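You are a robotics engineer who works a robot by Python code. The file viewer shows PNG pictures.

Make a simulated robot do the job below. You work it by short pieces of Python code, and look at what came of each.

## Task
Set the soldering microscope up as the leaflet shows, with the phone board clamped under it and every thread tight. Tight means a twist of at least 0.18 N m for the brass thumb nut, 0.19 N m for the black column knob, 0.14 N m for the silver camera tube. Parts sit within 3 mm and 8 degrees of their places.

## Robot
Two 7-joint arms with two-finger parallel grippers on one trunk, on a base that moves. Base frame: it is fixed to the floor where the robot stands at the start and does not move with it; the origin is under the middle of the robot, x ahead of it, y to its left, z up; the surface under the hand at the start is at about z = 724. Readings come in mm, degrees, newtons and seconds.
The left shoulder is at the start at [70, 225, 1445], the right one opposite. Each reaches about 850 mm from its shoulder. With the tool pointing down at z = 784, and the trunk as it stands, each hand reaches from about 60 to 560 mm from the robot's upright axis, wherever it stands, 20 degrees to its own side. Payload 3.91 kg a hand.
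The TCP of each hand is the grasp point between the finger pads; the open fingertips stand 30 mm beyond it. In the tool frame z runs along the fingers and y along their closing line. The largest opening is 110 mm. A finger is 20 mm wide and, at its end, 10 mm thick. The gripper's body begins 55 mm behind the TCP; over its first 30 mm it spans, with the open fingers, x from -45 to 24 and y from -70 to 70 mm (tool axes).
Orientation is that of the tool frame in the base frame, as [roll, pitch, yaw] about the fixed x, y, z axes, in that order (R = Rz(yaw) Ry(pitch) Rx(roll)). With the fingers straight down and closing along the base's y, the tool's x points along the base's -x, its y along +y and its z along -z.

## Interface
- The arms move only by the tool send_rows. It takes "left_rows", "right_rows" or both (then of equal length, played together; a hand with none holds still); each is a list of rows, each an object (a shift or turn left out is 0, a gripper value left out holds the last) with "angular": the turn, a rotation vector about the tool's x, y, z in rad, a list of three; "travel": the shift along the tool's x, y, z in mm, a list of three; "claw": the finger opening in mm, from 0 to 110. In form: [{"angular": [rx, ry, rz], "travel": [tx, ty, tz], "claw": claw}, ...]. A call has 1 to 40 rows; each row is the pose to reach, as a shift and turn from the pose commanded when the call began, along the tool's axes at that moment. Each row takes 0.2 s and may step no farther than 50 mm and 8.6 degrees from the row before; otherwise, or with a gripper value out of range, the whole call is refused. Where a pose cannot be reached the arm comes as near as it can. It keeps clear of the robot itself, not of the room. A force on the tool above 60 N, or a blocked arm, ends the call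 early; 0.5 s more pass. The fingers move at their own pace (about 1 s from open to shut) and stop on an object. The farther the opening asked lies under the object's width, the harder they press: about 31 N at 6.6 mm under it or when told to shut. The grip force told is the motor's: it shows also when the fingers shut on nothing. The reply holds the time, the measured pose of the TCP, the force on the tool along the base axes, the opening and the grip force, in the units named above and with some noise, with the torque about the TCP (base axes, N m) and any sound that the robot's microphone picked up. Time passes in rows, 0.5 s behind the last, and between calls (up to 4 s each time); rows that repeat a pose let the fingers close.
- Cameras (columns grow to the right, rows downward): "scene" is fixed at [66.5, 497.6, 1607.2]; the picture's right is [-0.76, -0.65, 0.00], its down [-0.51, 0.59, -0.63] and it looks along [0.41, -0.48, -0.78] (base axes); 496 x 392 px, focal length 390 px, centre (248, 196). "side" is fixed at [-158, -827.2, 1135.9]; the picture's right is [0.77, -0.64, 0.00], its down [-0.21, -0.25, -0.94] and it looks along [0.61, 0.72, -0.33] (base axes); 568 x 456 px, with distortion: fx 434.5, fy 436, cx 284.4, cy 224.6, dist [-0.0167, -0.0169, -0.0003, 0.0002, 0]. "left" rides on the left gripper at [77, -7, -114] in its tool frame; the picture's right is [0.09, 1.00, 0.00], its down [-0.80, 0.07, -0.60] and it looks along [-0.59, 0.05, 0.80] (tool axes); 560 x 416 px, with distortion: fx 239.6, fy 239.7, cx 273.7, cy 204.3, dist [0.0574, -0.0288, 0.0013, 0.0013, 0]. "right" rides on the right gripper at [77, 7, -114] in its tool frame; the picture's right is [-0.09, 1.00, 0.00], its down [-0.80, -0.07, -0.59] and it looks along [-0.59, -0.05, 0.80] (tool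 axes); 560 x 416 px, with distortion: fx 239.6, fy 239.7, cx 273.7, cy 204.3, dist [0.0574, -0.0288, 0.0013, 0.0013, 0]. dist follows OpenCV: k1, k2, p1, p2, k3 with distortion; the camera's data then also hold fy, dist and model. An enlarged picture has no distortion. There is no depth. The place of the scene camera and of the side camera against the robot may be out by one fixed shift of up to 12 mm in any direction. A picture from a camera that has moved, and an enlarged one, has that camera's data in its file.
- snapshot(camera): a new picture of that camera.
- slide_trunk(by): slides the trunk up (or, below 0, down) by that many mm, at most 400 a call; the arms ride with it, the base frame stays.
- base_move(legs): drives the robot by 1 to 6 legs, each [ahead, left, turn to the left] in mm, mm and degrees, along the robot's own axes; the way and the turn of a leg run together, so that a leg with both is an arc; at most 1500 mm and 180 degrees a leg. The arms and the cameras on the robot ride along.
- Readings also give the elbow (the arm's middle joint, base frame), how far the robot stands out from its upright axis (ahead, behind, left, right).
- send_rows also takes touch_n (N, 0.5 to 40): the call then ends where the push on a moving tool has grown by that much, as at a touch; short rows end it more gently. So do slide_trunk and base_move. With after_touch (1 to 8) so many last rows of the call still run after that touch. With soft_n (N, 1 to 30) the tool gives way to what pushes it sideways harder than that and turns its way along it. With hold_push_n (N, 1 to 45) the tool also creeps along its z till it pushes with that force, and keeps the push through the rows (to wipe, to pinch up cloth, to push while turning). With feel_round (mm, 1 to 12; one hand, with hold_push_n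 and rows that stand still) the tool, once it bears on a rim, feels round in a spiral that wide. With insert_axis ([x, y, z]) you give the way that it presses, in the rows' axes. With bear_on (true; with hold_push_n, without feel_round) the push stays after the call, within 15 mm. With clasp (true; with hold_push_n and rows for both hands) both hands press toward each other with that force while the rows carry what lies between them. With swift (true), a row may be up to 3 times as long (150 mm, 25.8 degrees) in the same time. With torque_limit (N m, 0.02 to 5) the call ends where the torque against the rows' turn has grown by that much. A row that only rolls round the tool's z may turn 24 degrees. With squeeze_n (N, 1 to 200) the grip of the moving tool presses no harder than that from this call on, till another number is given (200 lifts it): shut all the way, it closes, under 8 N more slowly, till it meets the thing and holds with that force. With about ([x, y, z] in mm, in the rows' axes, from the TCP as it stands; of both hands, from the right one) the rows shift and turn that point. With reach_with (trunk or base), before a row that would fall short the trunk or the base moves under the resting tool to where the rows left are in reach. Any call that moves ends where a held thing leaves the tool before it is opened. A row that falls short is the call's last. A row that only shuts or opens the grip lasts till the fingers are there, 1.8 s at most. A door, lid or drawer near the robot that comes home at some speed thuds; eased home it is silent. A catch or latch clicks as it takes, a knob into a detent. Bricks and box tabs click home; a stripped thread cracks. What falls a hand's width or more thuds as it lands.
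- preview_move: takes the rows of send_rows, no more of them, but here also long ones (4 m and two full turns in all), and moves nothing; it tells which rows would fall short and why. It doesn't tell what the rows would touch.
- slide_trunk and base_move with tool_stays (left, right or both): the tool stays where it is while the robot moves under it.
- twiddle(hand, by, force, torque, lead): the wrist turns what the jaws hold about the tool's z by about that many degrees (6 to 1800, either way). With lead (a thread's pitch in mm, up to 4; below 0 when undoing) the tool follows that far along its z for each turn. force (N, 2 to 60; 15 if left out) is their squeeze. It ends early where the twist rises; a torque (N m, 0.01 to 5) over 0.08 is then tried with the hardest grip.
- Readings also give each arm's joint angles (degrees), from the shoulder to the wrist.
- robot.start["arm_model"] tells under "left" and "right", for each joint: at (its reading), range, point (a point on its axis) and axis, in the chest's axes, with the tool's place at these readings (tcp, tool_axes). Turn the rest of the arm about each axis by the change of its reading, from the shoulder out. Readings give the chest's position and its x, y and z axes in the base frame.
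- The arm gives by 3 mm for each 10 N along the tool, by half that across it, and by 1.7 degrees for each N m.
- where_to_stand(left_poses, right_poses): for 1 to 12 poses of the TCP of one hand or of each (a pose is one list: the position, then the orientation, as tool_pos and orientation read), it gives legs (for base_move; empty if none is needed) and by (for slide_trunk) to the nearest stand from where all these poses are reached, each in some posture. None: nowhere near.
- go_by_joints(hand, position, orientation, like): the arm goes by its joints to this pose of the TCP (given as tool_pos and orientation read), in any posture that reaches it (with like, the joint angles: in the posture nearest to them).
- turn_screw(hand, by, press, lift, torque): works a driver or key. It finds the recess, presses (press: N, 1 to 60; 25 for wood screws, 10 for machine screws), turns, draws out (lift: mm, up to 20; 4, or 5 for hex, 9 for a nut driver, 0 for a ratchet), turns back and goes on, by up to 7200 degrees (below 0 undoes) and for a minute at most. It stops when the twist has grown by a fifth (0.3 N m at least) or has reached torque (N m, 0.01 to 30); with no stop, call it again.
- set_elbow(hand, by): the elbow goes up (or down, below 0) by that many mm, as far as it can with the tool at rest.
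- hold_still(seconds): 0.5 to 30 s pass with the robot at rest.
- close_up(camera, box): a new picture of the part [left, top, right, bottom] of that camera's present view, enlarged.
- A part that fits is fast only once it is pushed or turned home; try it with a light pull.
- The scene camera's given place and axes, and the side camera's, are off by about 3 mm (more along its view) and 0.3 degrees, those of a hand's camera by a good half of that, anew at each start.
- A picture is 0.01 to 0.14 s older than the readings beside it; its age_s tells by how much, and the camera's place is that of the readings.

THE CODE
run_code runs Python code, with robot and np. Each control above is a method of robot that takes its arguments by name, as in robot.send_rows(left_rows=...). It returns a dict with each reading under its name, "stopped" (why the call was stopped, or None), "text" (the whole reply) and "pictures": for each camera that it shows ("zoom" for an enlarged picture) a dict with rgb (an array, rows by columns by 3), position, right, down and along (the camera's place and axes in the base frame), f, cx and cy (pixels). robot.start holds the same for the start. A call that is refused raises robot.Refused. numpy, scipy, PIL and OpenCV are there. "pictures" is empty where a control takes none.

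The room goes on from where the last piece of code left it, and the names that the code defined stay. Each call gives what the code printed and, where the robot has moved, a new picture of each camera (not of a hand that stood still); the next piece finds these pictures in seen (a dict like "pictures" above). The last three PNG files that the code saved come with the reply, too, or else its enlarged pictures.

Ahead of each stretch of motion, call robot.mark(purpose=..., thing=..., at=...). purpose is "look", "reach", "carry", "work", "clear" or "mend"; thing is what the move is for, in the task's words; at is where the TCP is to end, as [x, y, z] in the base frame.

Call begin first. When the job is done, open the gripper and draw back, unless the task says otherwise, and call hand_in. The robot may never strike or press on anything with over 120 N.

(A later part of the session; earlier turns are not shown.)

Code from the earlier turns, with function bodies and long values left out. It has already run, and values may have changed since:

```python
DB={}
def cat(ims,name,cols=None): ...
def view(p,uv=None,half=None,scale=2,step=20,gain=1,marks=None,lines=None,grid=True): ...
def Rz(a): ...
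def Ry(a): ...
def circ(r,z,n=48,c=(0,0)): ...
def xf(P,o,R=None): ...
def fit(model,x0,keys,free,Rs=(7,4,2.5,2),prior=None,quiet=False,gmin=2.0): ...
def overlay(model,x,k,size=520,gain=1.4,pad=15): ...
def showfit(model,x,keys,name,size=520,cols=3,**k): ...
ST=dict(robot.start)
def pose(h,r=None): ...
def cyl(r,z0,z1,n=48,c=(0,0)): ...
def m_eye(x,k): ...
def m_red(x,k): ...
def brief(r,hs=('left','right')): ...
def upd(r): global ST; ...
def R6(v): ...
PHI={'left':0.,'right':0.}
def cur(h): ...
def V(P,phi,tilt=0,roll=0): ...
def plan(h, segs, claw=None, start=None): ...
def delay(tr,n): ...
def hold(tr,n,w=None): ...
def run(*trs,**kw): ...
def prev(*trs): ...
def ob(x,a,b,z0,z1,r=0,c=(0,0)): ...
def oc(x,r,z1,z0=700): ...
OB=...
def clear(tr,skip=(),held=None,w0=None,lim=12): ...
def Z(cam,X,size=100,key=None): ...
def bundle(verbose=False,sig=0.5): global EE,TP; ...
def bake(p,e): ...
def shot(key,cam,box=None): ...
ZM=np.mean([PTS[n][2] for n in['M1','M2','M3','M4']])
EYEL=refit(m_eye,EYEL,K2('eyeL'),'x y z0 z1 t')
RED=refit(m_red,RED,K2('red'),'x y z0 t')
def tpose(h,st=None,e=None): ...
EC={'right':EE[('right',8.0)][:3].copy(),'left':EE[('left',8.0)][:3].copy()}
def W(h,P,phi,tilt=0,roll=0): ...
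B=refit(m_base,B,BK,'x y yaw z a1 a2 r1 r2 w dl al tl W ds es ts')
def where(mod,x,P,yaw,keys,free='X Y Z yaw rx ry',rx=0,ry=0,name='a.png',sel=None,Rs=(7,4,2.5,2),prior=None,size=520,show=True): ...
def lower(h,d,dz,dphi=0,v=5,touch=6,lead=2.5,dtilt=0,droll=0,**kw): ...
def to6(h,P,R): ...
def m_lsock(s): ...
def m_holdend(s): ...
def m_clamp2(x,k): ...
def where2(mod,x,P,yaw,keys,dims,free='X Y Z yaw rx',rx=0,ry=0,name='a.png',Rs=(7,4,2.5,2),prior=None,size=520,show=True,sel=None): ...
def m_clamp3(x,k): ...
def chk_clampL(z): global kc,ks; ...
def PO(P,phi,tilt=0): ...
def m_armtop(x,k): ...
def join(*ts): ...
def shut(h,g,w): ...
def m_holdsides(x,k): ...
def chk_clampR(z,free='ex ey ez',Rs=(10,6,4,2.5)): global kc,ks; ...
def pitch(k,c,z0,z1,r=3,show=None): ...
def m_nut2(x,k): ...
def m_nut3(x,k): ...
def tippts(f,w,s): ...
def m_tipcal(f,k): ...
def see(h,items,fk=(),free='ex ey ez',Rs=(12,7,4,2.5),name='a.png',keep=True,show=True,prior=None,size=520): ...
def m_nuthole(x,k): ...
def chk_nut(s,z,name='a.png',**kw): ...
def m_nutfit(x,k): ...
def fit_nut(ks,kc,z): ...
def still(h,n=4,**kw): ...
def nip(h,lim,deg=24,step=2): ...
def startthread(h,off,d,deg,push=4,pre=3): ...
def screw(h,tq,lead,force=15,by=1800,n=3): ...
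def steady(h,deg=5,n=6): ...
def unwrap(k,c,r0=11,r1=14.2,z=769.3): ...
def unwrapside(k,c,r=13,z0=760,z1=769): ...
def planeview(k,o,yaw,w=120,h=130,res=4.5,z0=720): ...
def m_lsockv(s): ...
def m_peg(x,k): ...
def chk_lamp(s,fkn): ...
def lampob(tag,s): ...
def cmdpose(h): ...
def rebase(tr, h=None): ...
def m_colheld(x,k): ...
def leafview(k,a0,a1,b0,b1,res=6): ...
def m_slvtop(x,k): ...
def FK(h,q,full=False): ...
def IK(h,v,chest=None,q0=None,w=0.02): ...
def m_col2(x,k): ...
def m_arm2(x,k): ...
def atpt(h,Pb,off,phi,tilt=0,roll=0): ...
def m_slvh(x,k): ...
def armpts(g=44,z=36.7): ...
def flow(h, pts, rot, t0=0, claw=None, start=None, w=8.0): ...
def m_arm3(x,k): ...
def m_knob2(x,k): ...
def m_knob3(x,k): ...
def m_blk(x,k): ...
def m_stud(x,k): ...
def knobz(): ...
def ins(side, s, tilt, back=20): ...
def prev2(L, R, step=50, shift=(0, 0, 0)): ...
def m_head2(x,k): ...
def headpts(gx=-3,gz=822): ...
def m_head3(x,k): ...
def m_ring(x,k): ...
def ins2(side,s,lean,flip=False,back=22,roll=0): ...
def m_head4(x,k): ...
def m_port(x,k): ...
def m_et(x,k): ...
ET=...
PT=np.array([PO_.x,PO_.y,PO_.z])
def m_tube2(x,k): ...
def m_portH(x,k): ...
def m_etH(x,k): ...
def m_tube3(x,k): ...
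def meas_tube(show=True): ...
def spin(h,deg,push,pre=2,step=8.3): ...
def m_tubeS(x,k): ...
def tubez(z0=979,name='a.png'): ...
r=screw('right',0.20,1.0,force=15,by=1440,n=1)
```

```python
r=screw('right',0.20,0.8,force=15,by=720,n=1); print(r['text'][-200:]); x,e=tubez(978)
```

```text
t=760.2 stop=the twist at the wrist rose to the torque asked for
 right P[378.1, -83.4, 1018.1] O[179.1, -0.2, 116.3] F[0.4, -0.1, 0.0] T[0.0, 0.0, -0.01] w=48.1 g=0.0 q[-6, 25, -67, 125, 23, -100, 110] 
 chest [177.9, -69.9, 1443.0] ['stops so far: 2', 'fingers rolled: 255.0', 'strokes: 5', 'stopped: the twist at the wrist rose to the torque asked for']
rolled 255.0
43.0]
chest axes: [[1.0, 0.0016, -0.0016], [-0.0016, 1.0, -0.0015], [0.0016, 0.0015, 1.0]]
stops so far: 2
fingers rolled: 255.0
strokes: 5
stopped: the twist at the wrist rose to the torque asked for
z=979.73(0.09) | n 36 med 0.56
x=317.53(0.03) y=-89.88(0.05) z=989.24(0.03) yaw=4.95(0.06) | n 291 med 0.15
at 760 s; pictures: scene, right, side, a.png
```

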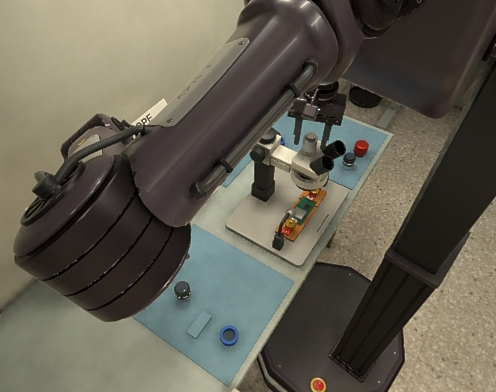

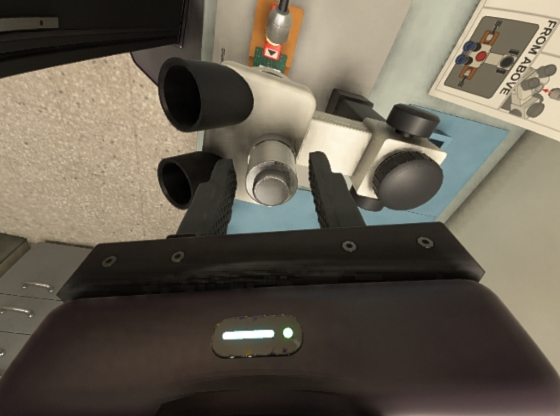

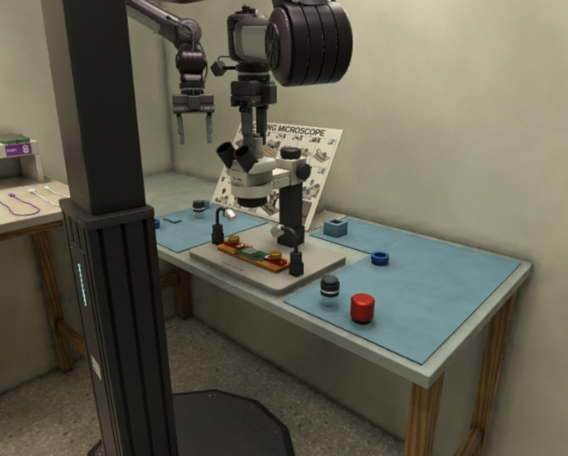

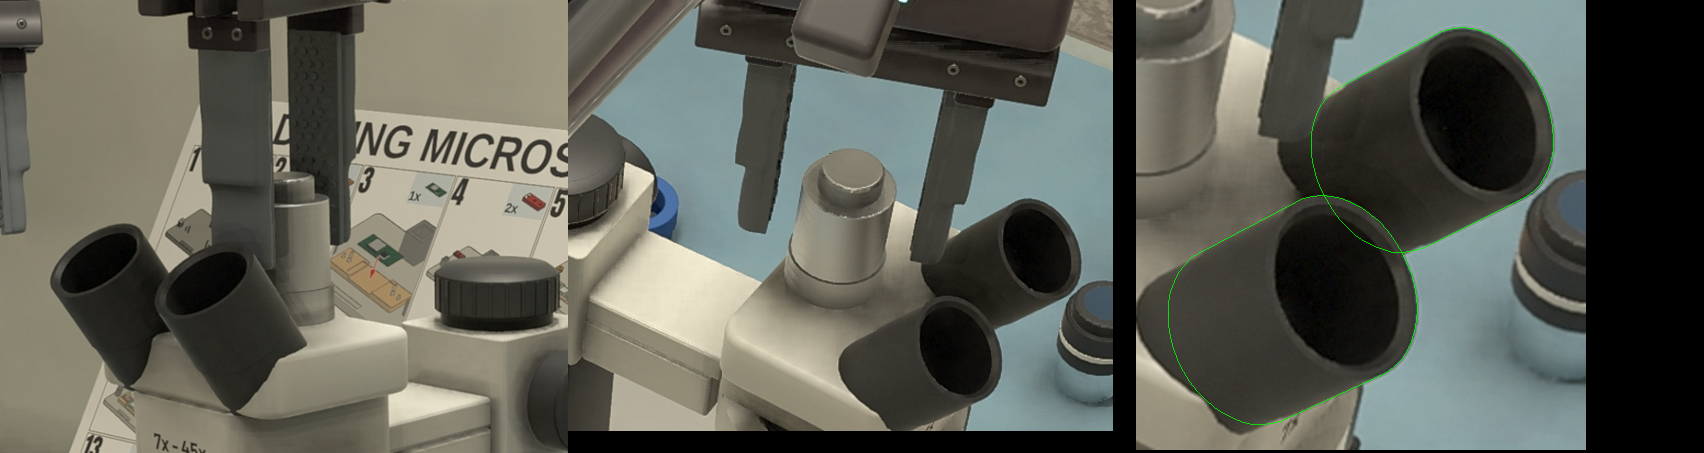

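```python
c=cur('right'); print(c)
r=run(dict(h='right',X=np.array([c,c]),W=[20])); T0=r['right_torque'][2]
rows=[dict(angular=[0,0,float(np.radians(a))]) for a in np.arange(1,16.1,1)]
r=upd(robot.send_rows(right_rows=rows,torque_limit=0.20)); brief(r,['right']); print('turned',c[3]-cur('right')[3],T0)
x,e=tubez(978)
```

```text
[ 378.1  -83.4 1018.1  -63.7   -0.2    0.9]
t=761.0 stop=None
 right P[377.9, -83.6, 1017.7] O[179.3, -0.3, 116.4] F[1.4, 0.4, -0.2] T[0.02, -0.01, 0.03] w=30.7 g=31.0 q[-6, 25, -67, 125, 23, -100, 110] 
 chest [177.5, -69.9, 1442.7] ["right joints allow a turn about the tool's z of: [80.0, -100.0]", 'stops so far: 2']
 err right [-0.2 -0.2 -0.4  0.1 -0.1 -0.2]
t=762.1 stop=stopped in row 3 (right hand): the torque grew by the amount asked; the commanded pose is now the measured one
 right P[378.0, -83.9, 1017.8] O[179.3, -0.4, 114.9] F[0.3, -0.6, 2.3] T[-0.01, 0.0, -0.07] w=30.7 g=31.2 q[-6, 25, -67, 125, 24, -100, 111] 
 chest [178.0, -69.0, 1443.3] ["right joints allow a turn about the tool's z of: [80.0, -100.0]", 'stops so far: 2', 'stopped in row 3 (right hand): the torque grew by the amount asked; the commanded pose is now the measured one']
turned 1.3999999999999773 0.03
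z=977.62(0.09) | n 37 med 0.43
x=317.36(0.03) y=-89.66(0.05) z=989.26(0.03) yaw=4.28(0.06) | n 283 med 0.15
at 762 s; pictures: scene, right, side, a.png
```

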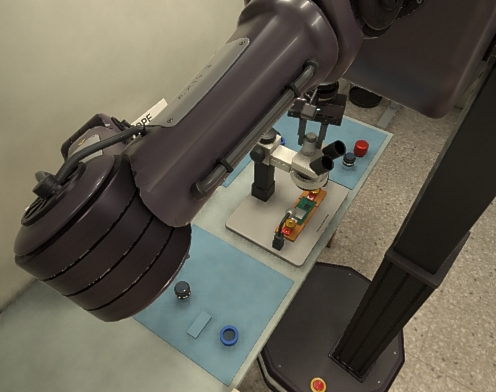

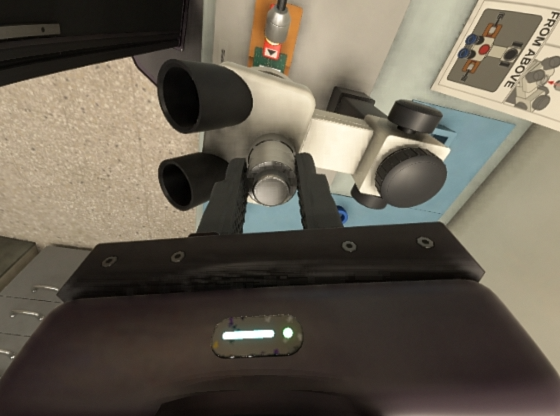

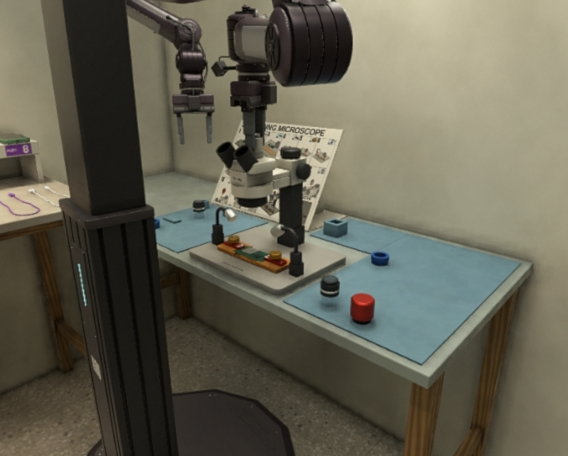

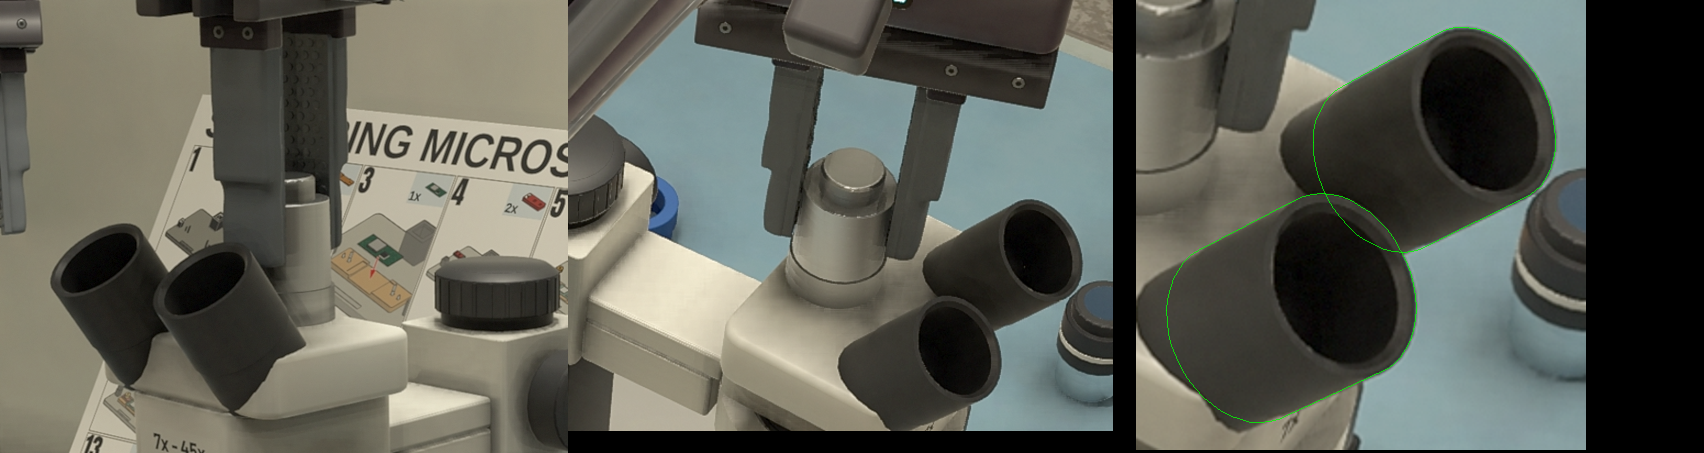

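```python
ET.update(x=e.x,y=e.y,z=e.z,yaw=e.yaw)
def ins3(side,s,lean,flip=False,back=22,E=None):
    E=E or ET; g=xf(xf([0,0,s],[0,side*E.ey,0],Ry(-E.tilt)),[E.x,E.y,E.z],E.yaw)
    v=V(g,E.yaw+((-180*side) if flip else 0),-lean if flip else lean,0); v[:3]-=R6(v)@[0,0,back]; return v
cr=cur('right'); print(cr,cur('left'))
rup=cr+[0,0,35,0,0,0]; rred=V([RED.x,RED.y,800],-60)
for ph in(-60,-20):
    prev2([None]*8,[rup,V([380,-250,1000],-60),rred,V([RED.x,RED.y,758],-60),V([380,-300,950],-60),V([380,-170,1058],ph),V([PT[0],PT[1],1058],ph),V([PT[0],PT[1],1043],ph)])
for sh in(100,150,200):
  for flip in(False,True):
    for lean in(18,36):
      S=np.r_[sh,0,0,0,0,0]; pt=(36-lean) if flip else (lean-36); ph=-115 if flip else -60
      e1=ins3(1,45,lean,flip)+S; pk=V([EYEL.x,EYEL.y,780],ph,pt); lf=pk+[0,0,120,0,0,0]; w1=e1+[0,110,0,0,0,0]
      L=[None,None,pk,lf,(2*lf+w1)/3,(lf+2*w1)/3,w1,e1,ins3(1,14,lean,flip)+S,ins3(1,58,lean,flip)+S]
      print(sh,flip,lean,end=' '); prev2(L,[rup,V([380,-380,950],-60)]+[None]*8,step=25)
```

```text
[ 378.   -83.9 1017.8  -65.1   -0.4    0.7] [ 437.3  277.4  976.1 -115.    10.1   -0.1]
[1, 2, 3, 4, 5, 6, 7, 8] right hand would fall short: row 6, 7, 8 (row 6: the arm would meet the robot's body; short by 11.0 mm and 0.0 degrees; another posture of the arm reaches the last pose; with reach_with the robot looks for a place from which the rows are in reach)
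[1, 2, 3, 4, 5, 6, 7, 8] right hand would fall short: row 6, 7, 8 (row 6: the arm would meet the robot's body; short by 10.0 mm and 2.0 degrees; another posture of the arm reaches the last pose; with reach_with the robot looks for a place from which the rows are in reach)
100 False 18 [1, 2, 5, 6, 7, 8, 9, 10, 11, 12] left hand would fall short: row 9, 10, 12 (row 9: the arm would meet the robot's body; short by 15.0 mm and 4.0 degrees; no clear posture reaches the last pose from here; it does with the base -71.0 mm ahead and -71.0 to the left; it does with the tool turned by [-19.0, -23.0, -7.0] degrees about the base axes; with reach_with the robot looks for a place from which the rows are in reach)
right hand would fall short: 
100 False 36 [1, 2, 5, 6, 7, 8, 9, 10, 11, 12] left hand would fall short: row 9, 10, 12 (row 9: the arm would meet the robot's body; short by 33.0 mm and 8.0 degrees; no clear posture reaches the last pose from here; it does with the base -200.0 mm ahead and 0.0 to the left; it does with the tool turned by [-8.0, -11.0, -6.0] degrees about the base axes; with reach_with the robot looks for a place from which the rows are in reach)
right hand would fall short: ro
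100 True 18 [1, 2, 3, 4, 5, 6, 7, 8, 9, 10] left hand would fall short: row 7, 8, 9, 10 (row 7: the arm would meet the robot's body; short by 27.0 mm and 6.0 degrees; no clear posture reaches the last pose from here; it does with the base -71.0 mm ahead and -71.0 to the left; it does with the tool turned by [-19.0, -23.0, -7.0] degrees about the base axes; with reach_with the robot looks for a place from which the rows are in reach)
right hand would fall short
100 True 36 [1, 2, 3, 4, 5, 6, 7, 8, 9, 10] left hand would fall short: row 7, 8, 10 (row 7: the arm would meet the robot's body; short by 32.0 mm and 7.0 degrees; no clear posture reaches the last pose from here; it does with the base -200.0 mm ahead and 0.0 to the left; it does with the tool turned by [-24.0, -2.0, -18.0] degrees about the base axes; with reach_with the robot looks for a place from which the rows are in reach)
right hand would fall short: ro
150 False 18 [1, 2, 5, 6, 7, 8, 9, 10, 11, 12] left hand would fall short: row 9, 10, 11, 12 (row 9: joint 5, 7 at its end (1 is at the shoulder); short by 29.0 mm and 7.0 degrees; no clear posture reaches the last pose from here; it does with the base -71.0 mm ahead and -71.0 to the left; with reach_with the robot looks for a place from which the rows are in reach)
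right hand would fall short: row 2, 3, 4, 5, 6, 7, 8, 9, 10, 11, 12 (row 2: the arm would meet the
150 False 36 [1, 2, 5, 6, 7, 8, 9, 10, 11, 12] left hand would fall short: row 9, 10, 12 (row 9: the arm would meet the robot's body; short by 10.0 mm and 2.0 degrees; no clear posture reaches the last pose from here; it does with the base -71.0 mm ahead and -71.0 to the left; it does with the tool turned by [-16.0, -22.0, -13.0] degrees about the base axes; with reach_with the robot looks for a place from which the rows are in reach)
right hand would fall short:
150 True 18 [1, 2, 3, 4, 5, 6, 7, 8, 9, 10] left hand would fall short: row 10 (row 10: the arm would meet the robot's body; short by 11.0 mm and 0.0 degrees; no clear posture reaches the last pose from here; it does with the base -71.0 mm ahead and 71.0 to the left; with reach_with the robot looks for a place from which the rows are in reach)
right hand would fall short: row 2, 3, 4, 5, 6, 7, 8, 9, 10 (row 2: the arm would meet the robot's body; short by 69.0
150 True 36 [1, 2, 3, 4, 5, 6, 7, 8, 9, 10] right hand would fall short: row 2, 3, 4, 5, 6, 7, 8, 9, 10 (row 2: the arm would meet the robot's body; short by 69.0 mm and 1.0 degrees; another posture of the arm reaches the last pose; with reach_with the robot looks for a place from which the rows are in reach)
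200 False 18 [1, 2, 5, 6, 7, 8, 9, 10, 11, 12] left hand would fall short: row 9, 10, 11, 12 (row 9: joint 5, 7 at its end (1 is at the shoulder); short by 18.0 mm and 4.0 degrees; the last pose is in reach with the trunk moved by -150.0 mm; with reach_with the robot looks for a place from which the rows are in reach)
right hand would fall short: row 2, 3, 4, 5, 6, 7, 8, 9, 10, 11, 12 (row 2: the arm would meet the robot's body; short by 69.0 mm and 1.0 degrees; 
200 False 36 [1, 2, 5, 6, 7, 8, 9, 10, 11, 12] right hand would fall short: row 2, 3, 4, 5, 6, 7, 8, 9, 10, 11, 12 (row 2: the arm would meet the robot's body; short by 69.0 mm and 1.0 degrees; another posture of the arm reaches the last pose; with reach_with the robot looks for a place from which the rows are in reach)
200 True 18 [1, 2, 3, 4, 5, 6, 7, 8, 9, 10] right hand would fall short: row 2, 3, 4, 5, 6, 7, 8, 9, 10 (row 2: the arm would meet the robot's body; short by 69.0 mm and 1.0 degrees; another posture of the arm reaches the last pose; with reach_with the robot looks for a place from which the rows are in reach)
200 True 36 [1, 2, 3, 4, 5, 6, 7, 8, 9, 10] right hand would fall short: row 2, 3, 4, 5, 6, 7, 8, 9, 10 (row 2: the arm would meet the robot's body; short by 69.0 mm and 1.0 degrees; another posture of the arm reaches the last pose; with reach_with the robot looks for a place from which the rows are in reach)
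at 762 s; pictures: scene, side
```

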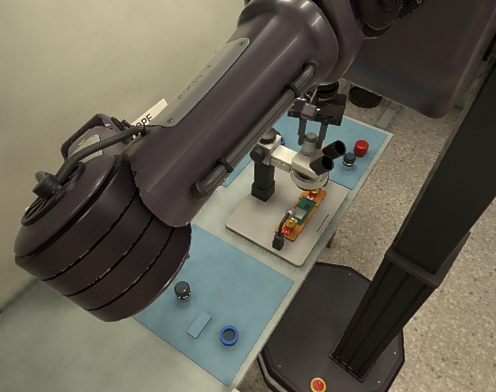

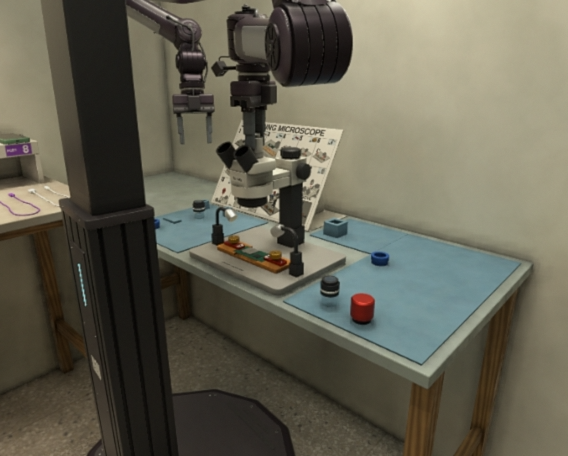

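```python
OB['mTube']=oc(dict(x=PT[0]-.4,y=PT[1]),16,1015.3,900); OB['mTubes']=ob(dict(x=ET.x,y=ET.y,yaw=ET.yaw),50,95,960,1001,10,(8,0))
c=cur('right')
for ph,tl in((-60,0),(-30,0),(-30,10)):
    hR=V([RED.x,RED.y,803],ph,tl)
    t3=flow('right',[(c[:3]+[0,0,36],0,20),([450,-190,1040],1.2,34),([430,-330,900],2.5,38),(hR,2.5,30)],hR[3:],t0=3,w=3)
    tR=delay(t3,1); tR['W'][0]=52; tR['W'][8]=64
    clear(tR,lim=20); prev(tR)
    g=V([RED.x,RED.y,758],ph,tl); p1=V([PT[0],PT[1],1057],ph,tl)
    t4=flow('right',[([430,-330,900],0,34),([445,-180,1055],2.5,34),(p1,2.5,24)],p1[3:],start=g)
    X=np.r_[tR['X'][::3],[hR],t4['X'][::2],[p1,p1-[0,0,14,0,0,0]]]
    print('  all:',end=' '); prev(dict(h='right',X=X,W=[None]*(len(X)-1)))
```

```text
turn ends at row 6.3, way at 18.2
clear right 20 rows {'mPort': (13.3, 1), 'mTubes': (-10.4, 2), 'mTube': (9.2, 1), 'red': (13.1, 19)}
20 rows: every row is in reach
turn ends at row 2.0, way at 18.7
  all: 19 rows: every row is in reach
turn ends at row 17.2, way at 18.2
clear right 20 rows {'mPort': (13.3, 1), 'mTubes': (-10.4, 2), 'mTube': (9.2, 1), 'eyeR': (18.6, 19), 'red': (13.0, 19)}
20 rows: every row is in reach
turn ends at row 2.0, way at 18.7
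  all: 19 rows: every row is in reach
turn ends at row 17.7, way at 18.2
clear right 20 rows {'mPort': (13.3, 1), 'mTubes': (-10.4, 2), 'mTube': (9.2, 1), 'red': (12.3, 19)}
20 rows: every row is in reach
turn ends at row 2.0, way at 18.7
  all: 19 rows: right hand would fall short: row 17, 18 (row 17: the arm would meet the robot's body; short by 9.0 mm and 0.0 degrees; another posture of the arm reaches the last pose; with reach_with the robot looks for a place from which the rows are in reach)
at 762 s; pictures: scene, side
```

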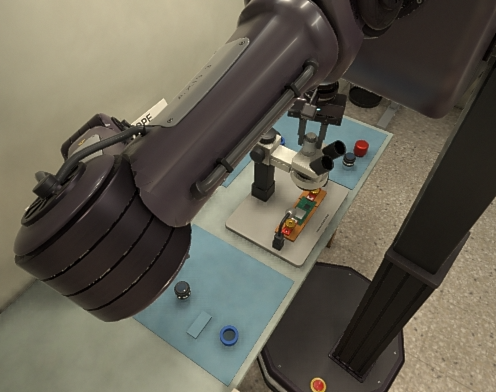

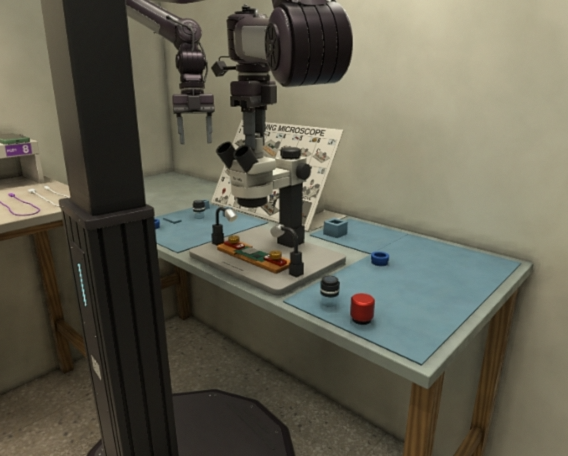

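```python
hR=V([RED.x,RED.y,804],-60)
t3=flow('right',[(c[:3]+[0,0,36],0,20),([450,-190,1040],1.2,34),([430,-330,900],2.5,38),(hR,2.5,30)],hR[3:],t0=3,w=3)
tR=delay(t3,1); tR['W'][0]=46; tR['W'][8]=64
hL=V([EYEL.x,EYEL.y,814],-125)
tL=delay(flow('left',[(hL,0,14)],hL[3:],w=1.5,claw=[(3,58)]),3)
clear(tL,lim=20); prev(tL,tR)
robot.mark(purpose='reach',thing='red camera',at=[float(v) for v in hR[:3]])
r=run(tL,tR)
kr=Z('right',[RED.x,RED.y,750],120); P=pose('right')[0]; f1=Z('side',P+[0,0,-35],140); f2=Z('scene',P+[0,0,-35],140)
y=see('right',[],fk=[f1,f2],name='b.png'); bake(DB[kr],EE[('right',ST['time'])])
R2=fit(m_red,RED,[kr,f1],'x y r t',prior=dict(x=2,y=2,r=1,t=2)); showfit(m_red,R2,[kr,f1,f2],'a.png')
```

```text
turn ends at row 6.3, way at 18.1
turn ends at row 12.0, way at 14.1
clear left 18 rows {'eyeL': (14.6, 18)}
20 rows: every row is in reach
t=768.6 stop=None
 left P[438.0, 292.7, 815.2] O[-179.8, 0.1, 55.2] F[0.6, -0.3, -0.6] T[-0.01, 0.0, -0.03] w=58.0 g=0.0 q[-11, 54, -33, 87, -42, -33, -46]
 right P[371.8, -402.4, 804.0] O[-180.0, -0.2, 120.2] F[1.1, 0.2, 0.1] T[0.0, -0.02, 0.02] w=63.8 g=0.0 q[-37, 9, 15, 93, -29, -56, 78] 
 chest [177.1, -69.7, 1442.0] ["left joints allow a turn about the tool's z of: [140.0, -260.0]", "right joints allow a turn about the tool's z of: [50.0, -330.0]", 'stops so far: 2']
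 err left [-1.    0.81  1.2   0.2   0.1  -0.2 ]
 err right [ 1.28  0.69  0.    0.2  -0.2  -0.  ]
ex=-0.68(0.06) ey=0.19(0.06) ez=-0.75(0.06) | n 171 med 0.31
true tool [ 371.12 -402.21  803.25] phi -59.80
x=370.15(0.02) y=-403.11(0.03) r=20.89(0.02) t=765.37(0.08) | n 447 med 0.37
at 769 s; pictures: scene, right, left, side, b.png, a.png
```

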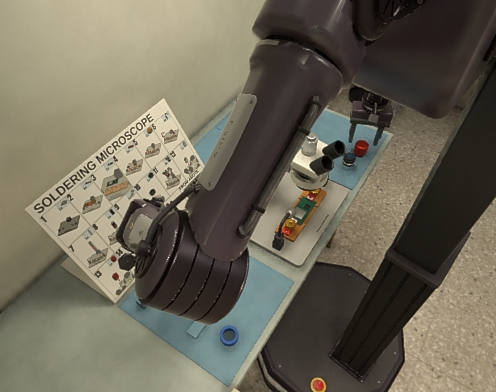

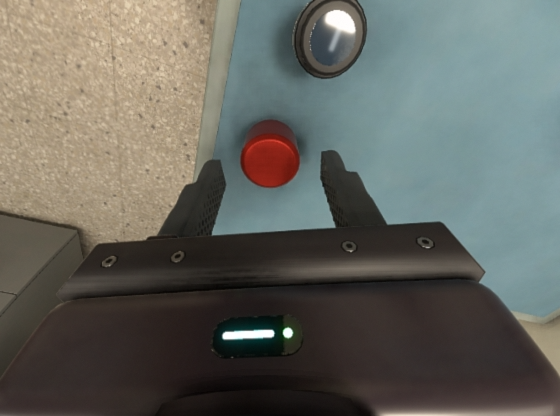

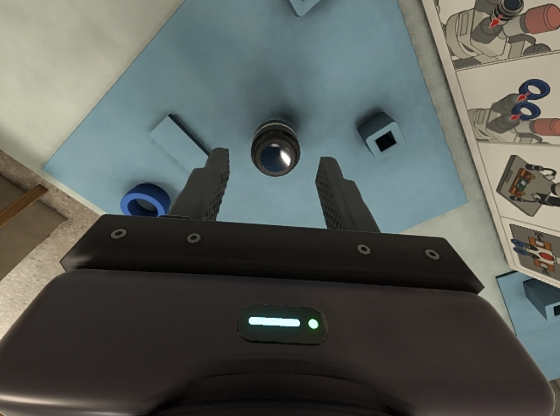

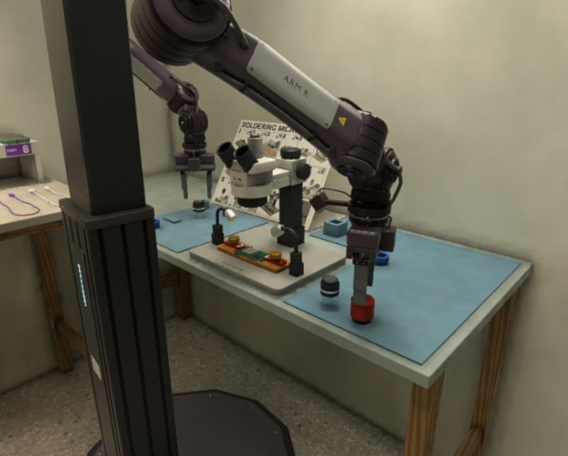

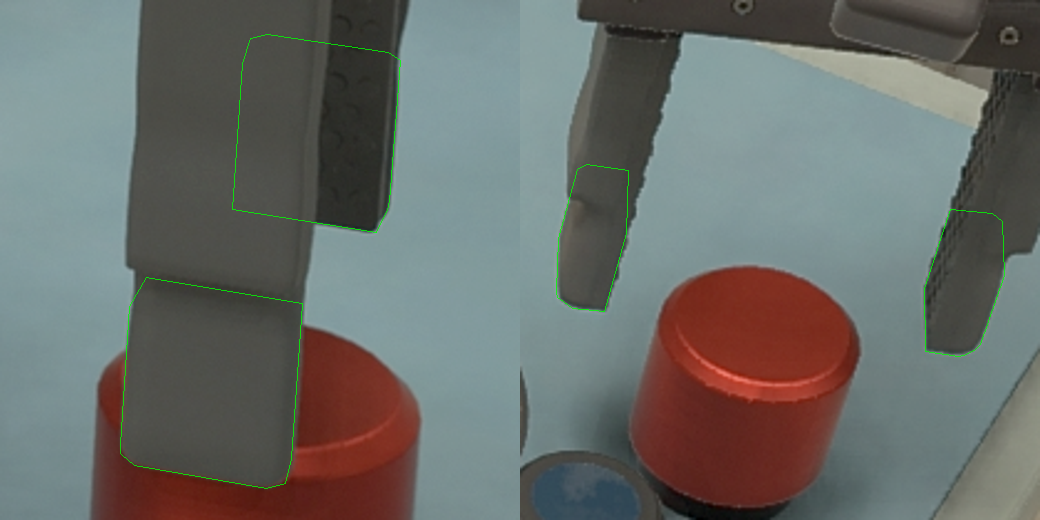

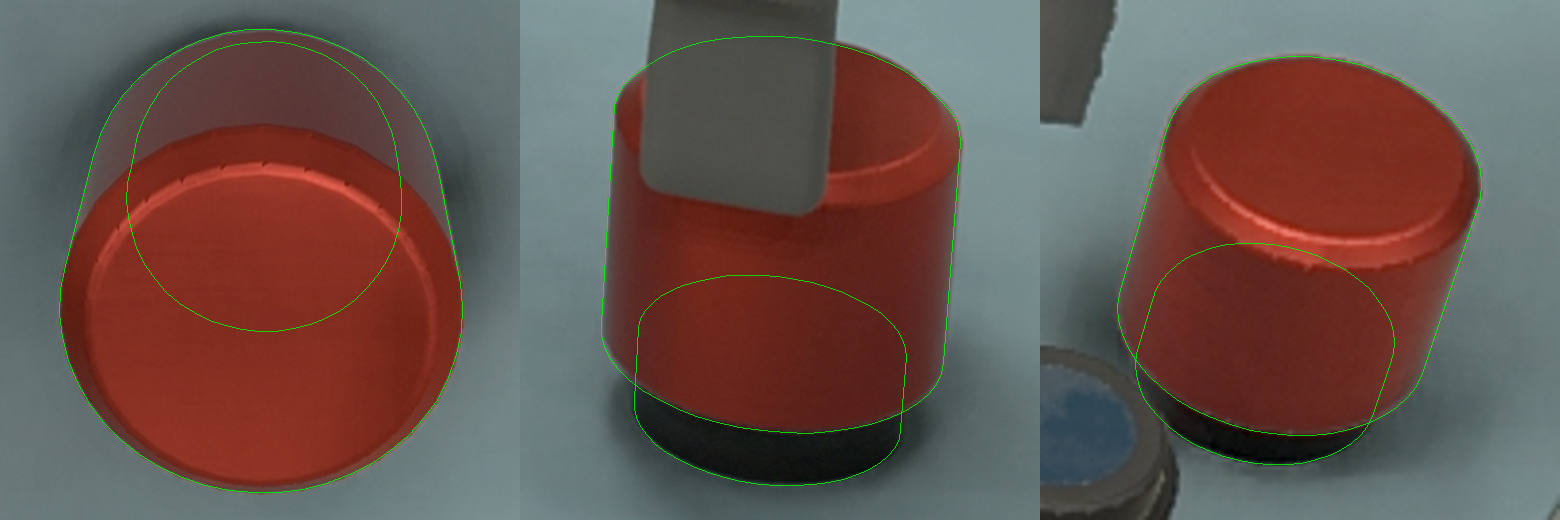

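```python
RED.update(x=R2.x,y=R2.y)
kd=Z('side',PT+[0,0,20],70); ks=Z('scene',PT+[0,0,20],70)
def m_tubeM(x,k):
    T=lambda P:xf(P,[x.x,x.y,x.z],Rz(B.yaw)@Ry(x.ry))
    return [('hull',T(cyl(15.94,0,30.5)),lambda X,q,p:(X[:,2]>x.z+12)),('hull',T(np.r_[cyl(11,30.5,36.6),circ(10.2,37.4)]),lambda X,q,p:(X[:,2]>x.z+33))]
TM=fit(m_tubeM,dict(x=PT[0],y=PT[1]-.5,z=977.5,ry=-.7),[kd,ks],'x y z',prior=dict(x=2,y=2,z=1)); TT=xf([0,0,37.4],[TM.x,TM.y,TM.z],Rz(B.yaw)@Ry(-.7)); print('tube top',TT)
kl=Z('left',[EYEL.x,EYEL.y,755],120); P=pose('left')[0]; g1=Z('side',P+[0,0,-45],140)
y=see('left',[(m_eye,EYEL,[kl])],fk=[g1],show=False); 
E2=fit(m_eye,EYEL,[kl,g1],'x y r z0 z1 r2 t r3',prior=dict(x=1,y=1,r=.5,z0=1,z1=1,t=1,r2=.5,r3=1))
cat([overlay(m_tubeM,TM,kd,400),overlay(m_tubeM,TM,ks,400),overlay(m_eye,E2,kl,400),overlay(m_eye,E2,g1,400)],'a.png',4)
```

```text
x=378.55(0.07) y=-84.42(0.09) z=977.66(0.06) | n 142 med 0.32
tube top [ 378.1   -84.48 1015.06]
ex=0.17(0.34) ey=-0.13(0.63) ez=-0.14(0.24) | n 71 med 0.25
ex=-0.20(0.04) ey=-0.93(0.05) ez=-0.40(0.12) | n 477 med 0.62
true tool [437.8  291.77 814.8 ] phi -124.80
x=438.96(0.02) y=291.83(0.03) r=17.88(0.02) z0=745.86(0.08) z1=767.67(0.07) r2=15.49(0.03) t=773.52(0.11) r3=14.24(0.06) | n 574 med 0.34
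at 769 s; pictures: a.png
```

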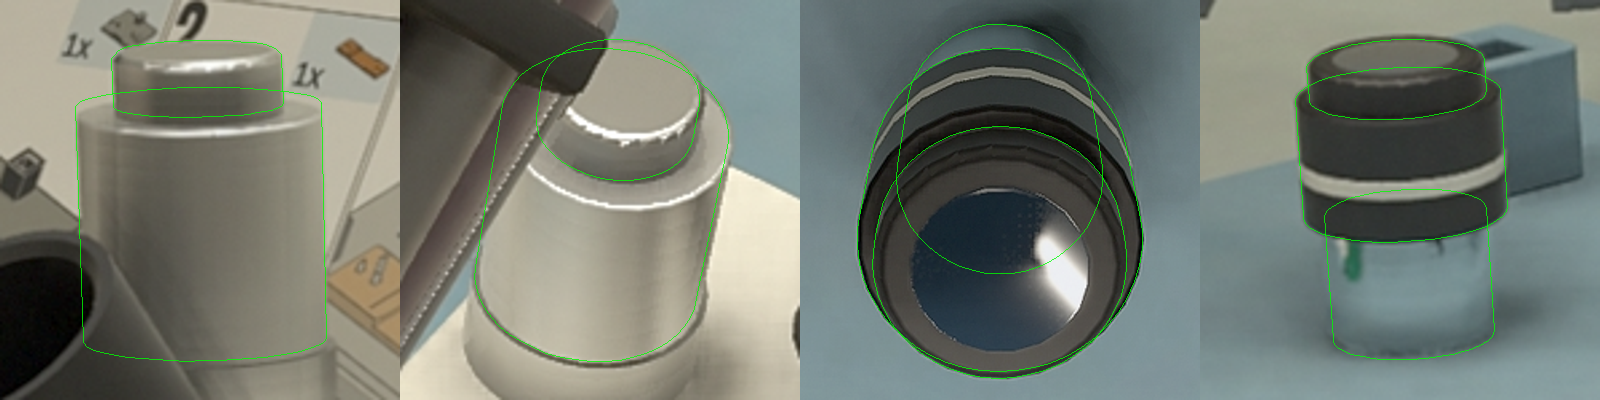

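```python
EYEL.update({k:E2[k] for k in 'x y r z0 z1 r2 t r3'.split()}); EYEL.update(r2=15.1,t=774.2,r3=14.5)
gR=W('right',[RED.x,RED.y,760],-60); oR=[0,0,760-ZM]
gL=W('left',[EYEL.x,EYEL.y,779.5],-125); oE=[0,0,779.5-ZM]
t1=plan('right',[(gR,0,16)]); t1=hold(t1,1); t1=hold(t1,1,30); n=len(t1['W'])
t2=plan('left',[(gL,0,13)]); t2=hold(t2,n-1-len(t2['W'])); t2=hold(t2,1,24)
p1=V(TT+[0,0,5.5+oR[2]],-60); 
# lean 0.7 deg along the plate's u, as the tube does
def leanpose(h,Pb,off,phi,lean=0.7):
    Q=Rz(B.yaw)@Ry(-lean)@Rz(-B.yaw); R=Q@R6(V([0,0,0],phi)); PHI0=PHI[h]; PHI[h]=phi; v=to6(h,np.array(Pb)-R@np.array(off,float),R); PHI[h]=PHI0; return v
p1=leanpose('right',TT+[0,0,5.5],oR,-60)
t4=flow('right',[([425,-345,900],0,34),([445,-180,1058],2.5,34),(p1+[0,0,3,0,0,0],2.5,22),(p1,.9,3)],p1[3:],start=gR,t0=8,w=1)
t5=flow('left',[(gL[:3]+[0,-10,130],0,20)],[-135,0,0],start=gL,w=1.5,t0=2)
tR=join(t1,t4); tL=join(t2,t5); OB.pop('red',None); OB.pop('eyeL',None)
clear(tR,held=np.r_[cyl(21,-6,27,20),circ(16.4,37.2,20)],lim=20); clear(tL,lim=20); prev(tL,tR); print(tL['W'][:n],tR['W'][:n])
```

```text
turn ends at row 10.0, way at 20.8
turn ends at row 11.2, way at 9.0
clear right 28 rows {'held:table': (0.6, 5), 'table': (7.8, 5), 'held:mTube': (5.1, 28), 'mTube': (12.3, 28)}
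clear left 19 rows {}
28 rows: every row is in reach
[None, None, None, None, None, None, 24] [None, None, None, None, None, None, 30]
at 769 s; pictures: scene, side
```

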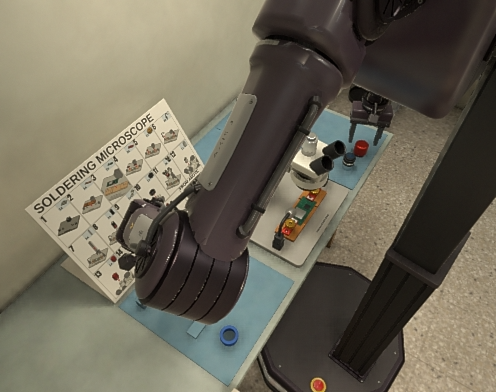

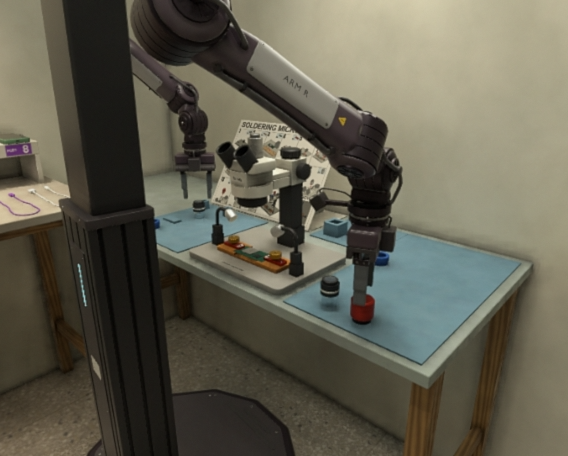

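```python
robot.mark(purpose='carry',thing='red camera',at=[float(v) for v in p1[:3]])
r=run(tL,tR)
def m_red2(x,k):
    T=lambda P:xf(P,[x.x,x.y,0])
    return [('hull',T(np.r_[cyl(x.r,x.z0,x.t-2.5),circ(x.r-2.5,x.t)])),('hull',T(cyl(x.r3,ZM,x.z0)),lambda X,q,p:(X[:,2]<x.z0-4)&(not k.startswith('right')))]
def meas_red(show=True):
    ks=Z('scene',TT+[0,0,15],110); kd=Z('side',TT+[0,0,15],110); kr=Z('right',TT+[0,0,15],110); shot('krw','right')
    e=see('right',[(m_etH,ET,['krw'])],fk=[ks,kd],name='b.png',show=show,size=420)
    Pt,Rt=tpose('right'); y=where(m_red2,RED,Pt+Rt@oR,0,[ks,kd,kr],free='X Y Z',ry=-0.7,show=show)
    print('red-tube',np.array([y.X,y.Y,y.Z])-TT,'in tool',(np.array([y.X,y.Y,y.Z])-Pt)@Rt); return y
EC['right']=np.zeros(3); y=meas_red()
```

```text
t=776.3 stop=None
 left P[438.3, 282.5, 909.8] O[179.8, -0.1, 45.1] F[0.0, 1.0, -0.7] T[-0.01, 0.0, 0.04] w=34.6 g=31.0 q[-16, 68, -26, 107, -52, -33, -38]
 right P[377.5, -85.7, 1056.2] O[179.6, 0.4, 120.1] F[0.5, 0.1, -0.9] T[0.01, 0.01, 0.0] w=41.1 g=31.0 q[-27, 5, -37, 130, -42, -109, 136] 
 chest [178.1, -69.6, 1443.6] ["left joints allow a turn about the tool's z of: [140.0, -300.0]", "right joints allow a turn about the tool's z of: [0.0, -90.0]", 'stops so far: 2']
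 err left [-0.86 -0.26 -0.1   0.1  -0.1   0.2 ]
 err right [-0.15 -1.16 -1.52  0.1   0.13 -0.25]
ex=0.08(0.04) ey=-0.44(0.06) ez=-0.09(0.06) | n 184 med 0.32
ex=0.14(0.04) ey=-0.46(0.06) ez=-0.12(0.05) | n 259 med 0.39
true tool [ 377.64  -86.16 1056.08] phi -59.90
X=376.23(0.02) Y=-82.85(0.03) Z=1019.11(0.04) | n 578 med 0.36
in plate axes: u=8.64 v=1.36 z=1019.11 dyaw=-7.36
red-tube [-1.87  1.62  4.05] in tool [ 3.82  0.18 36.95]
at 776 s; pictures: scene, right, left, side, b.png, a.png
```

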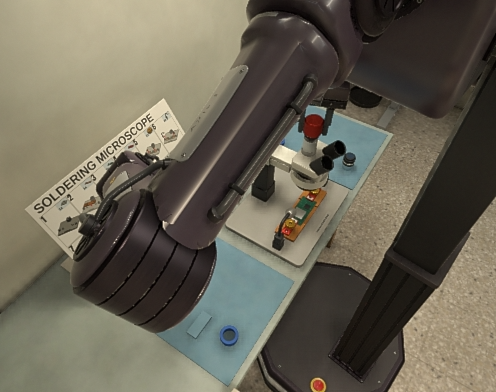

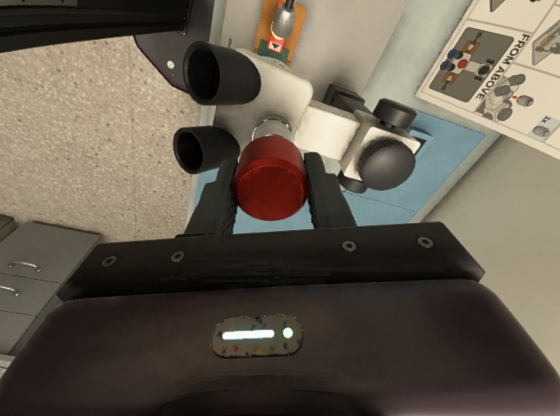

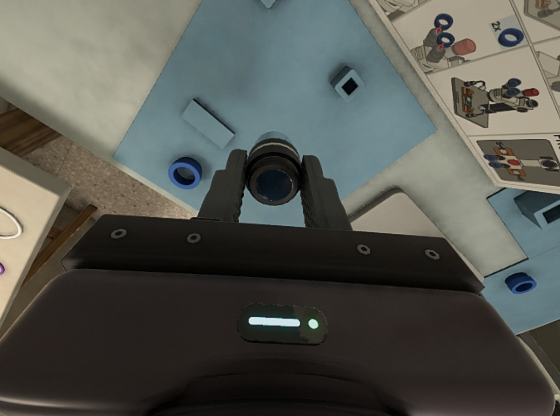

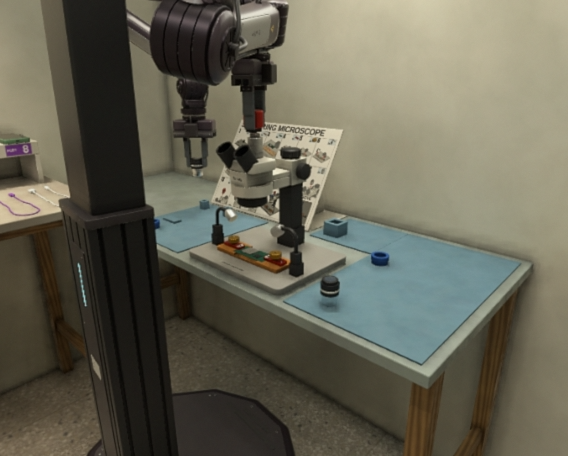

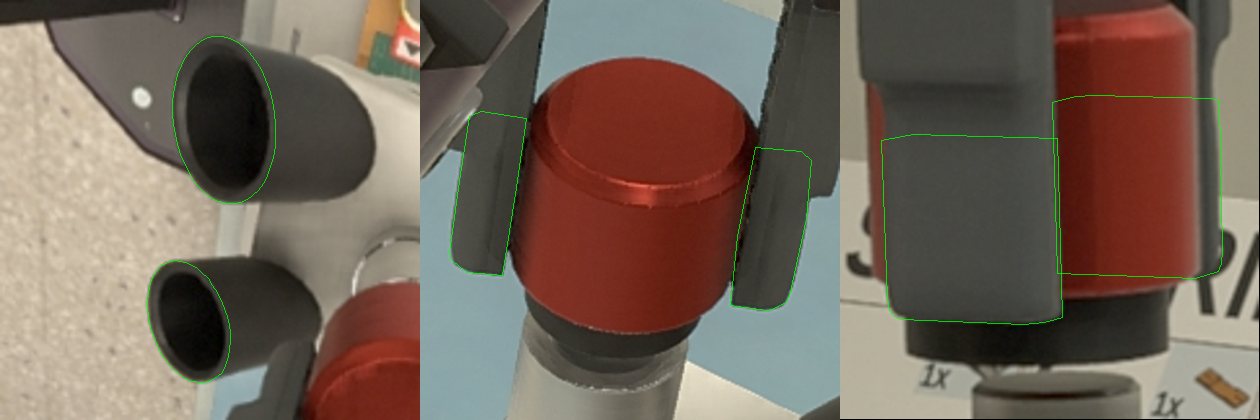

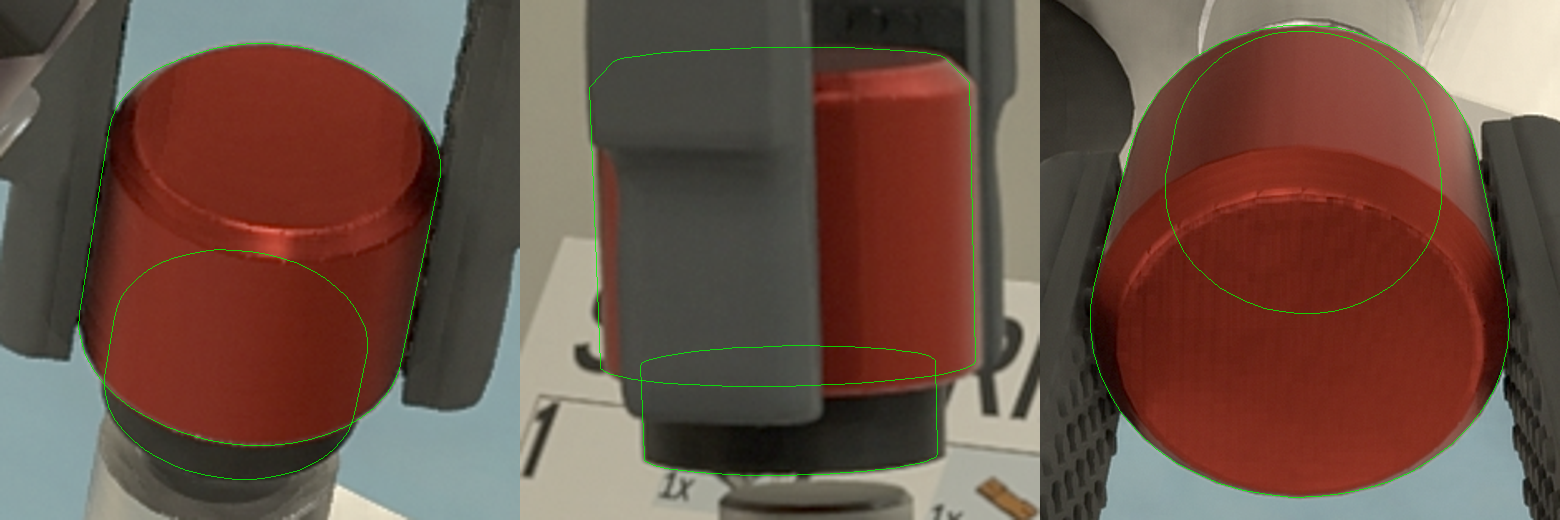

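```python
r=lower('right',[1.9,-1.5],17,v=1.5,touch=8,lead=1.5); y=meas_red()
```

```text
t=779.2 stop=stopped in row 12 (right hand): the force on the tool changed by as much as was asked; the commanded pose now lies on the row's line, as far along as the tool got
 right P[379.0, -87.5, 1044.0] O[179.4, 0.9, 120.1] F[-0.6, -0.3, -0.9] T[-0.01, 0.01, 0.02] w=41.1 g=30.9 q[-26, 7, -38, 128, -42, -107, 138] 
 chest [178.1, -70.0, 1443.5] ["right joints allow a turn about the tool's z of: [70.0, -90.0]", 'heard: snap', 'stops so far: 2', "stopped in row 12 (right hand): the force on the tool changed by as much as was asked; the commanded pose now lies on the row's line, as far along as the tool got"]
 err right [-0.4 -0.3  4.8  0.   0.5  0.2]
ex=-0.30(0.05) ey=-0.12(0.07) ez=0.39(0.06) | n 178 med 0.35
ex=-0.27(0.04) ey=-0.20(0.06) ez=0.40(0.05) | n 264 med 0.40
true tool [ 378.73  -87.7  1044.4 ] phi -59.90
X=377.90(0.02) Y=-84.90(0.04) Z=1006.72(0.05) | n 571 med 0.44
in plate axes: u=10.03 v=-0.89 z=1006.72 dyaw=-7.36
red-tube [-0.2  -0.43 -8.34] in tool [ 3.42  0.29 37.64]
at 779 s; pictures: scene, right, side, b.png, a.png
```

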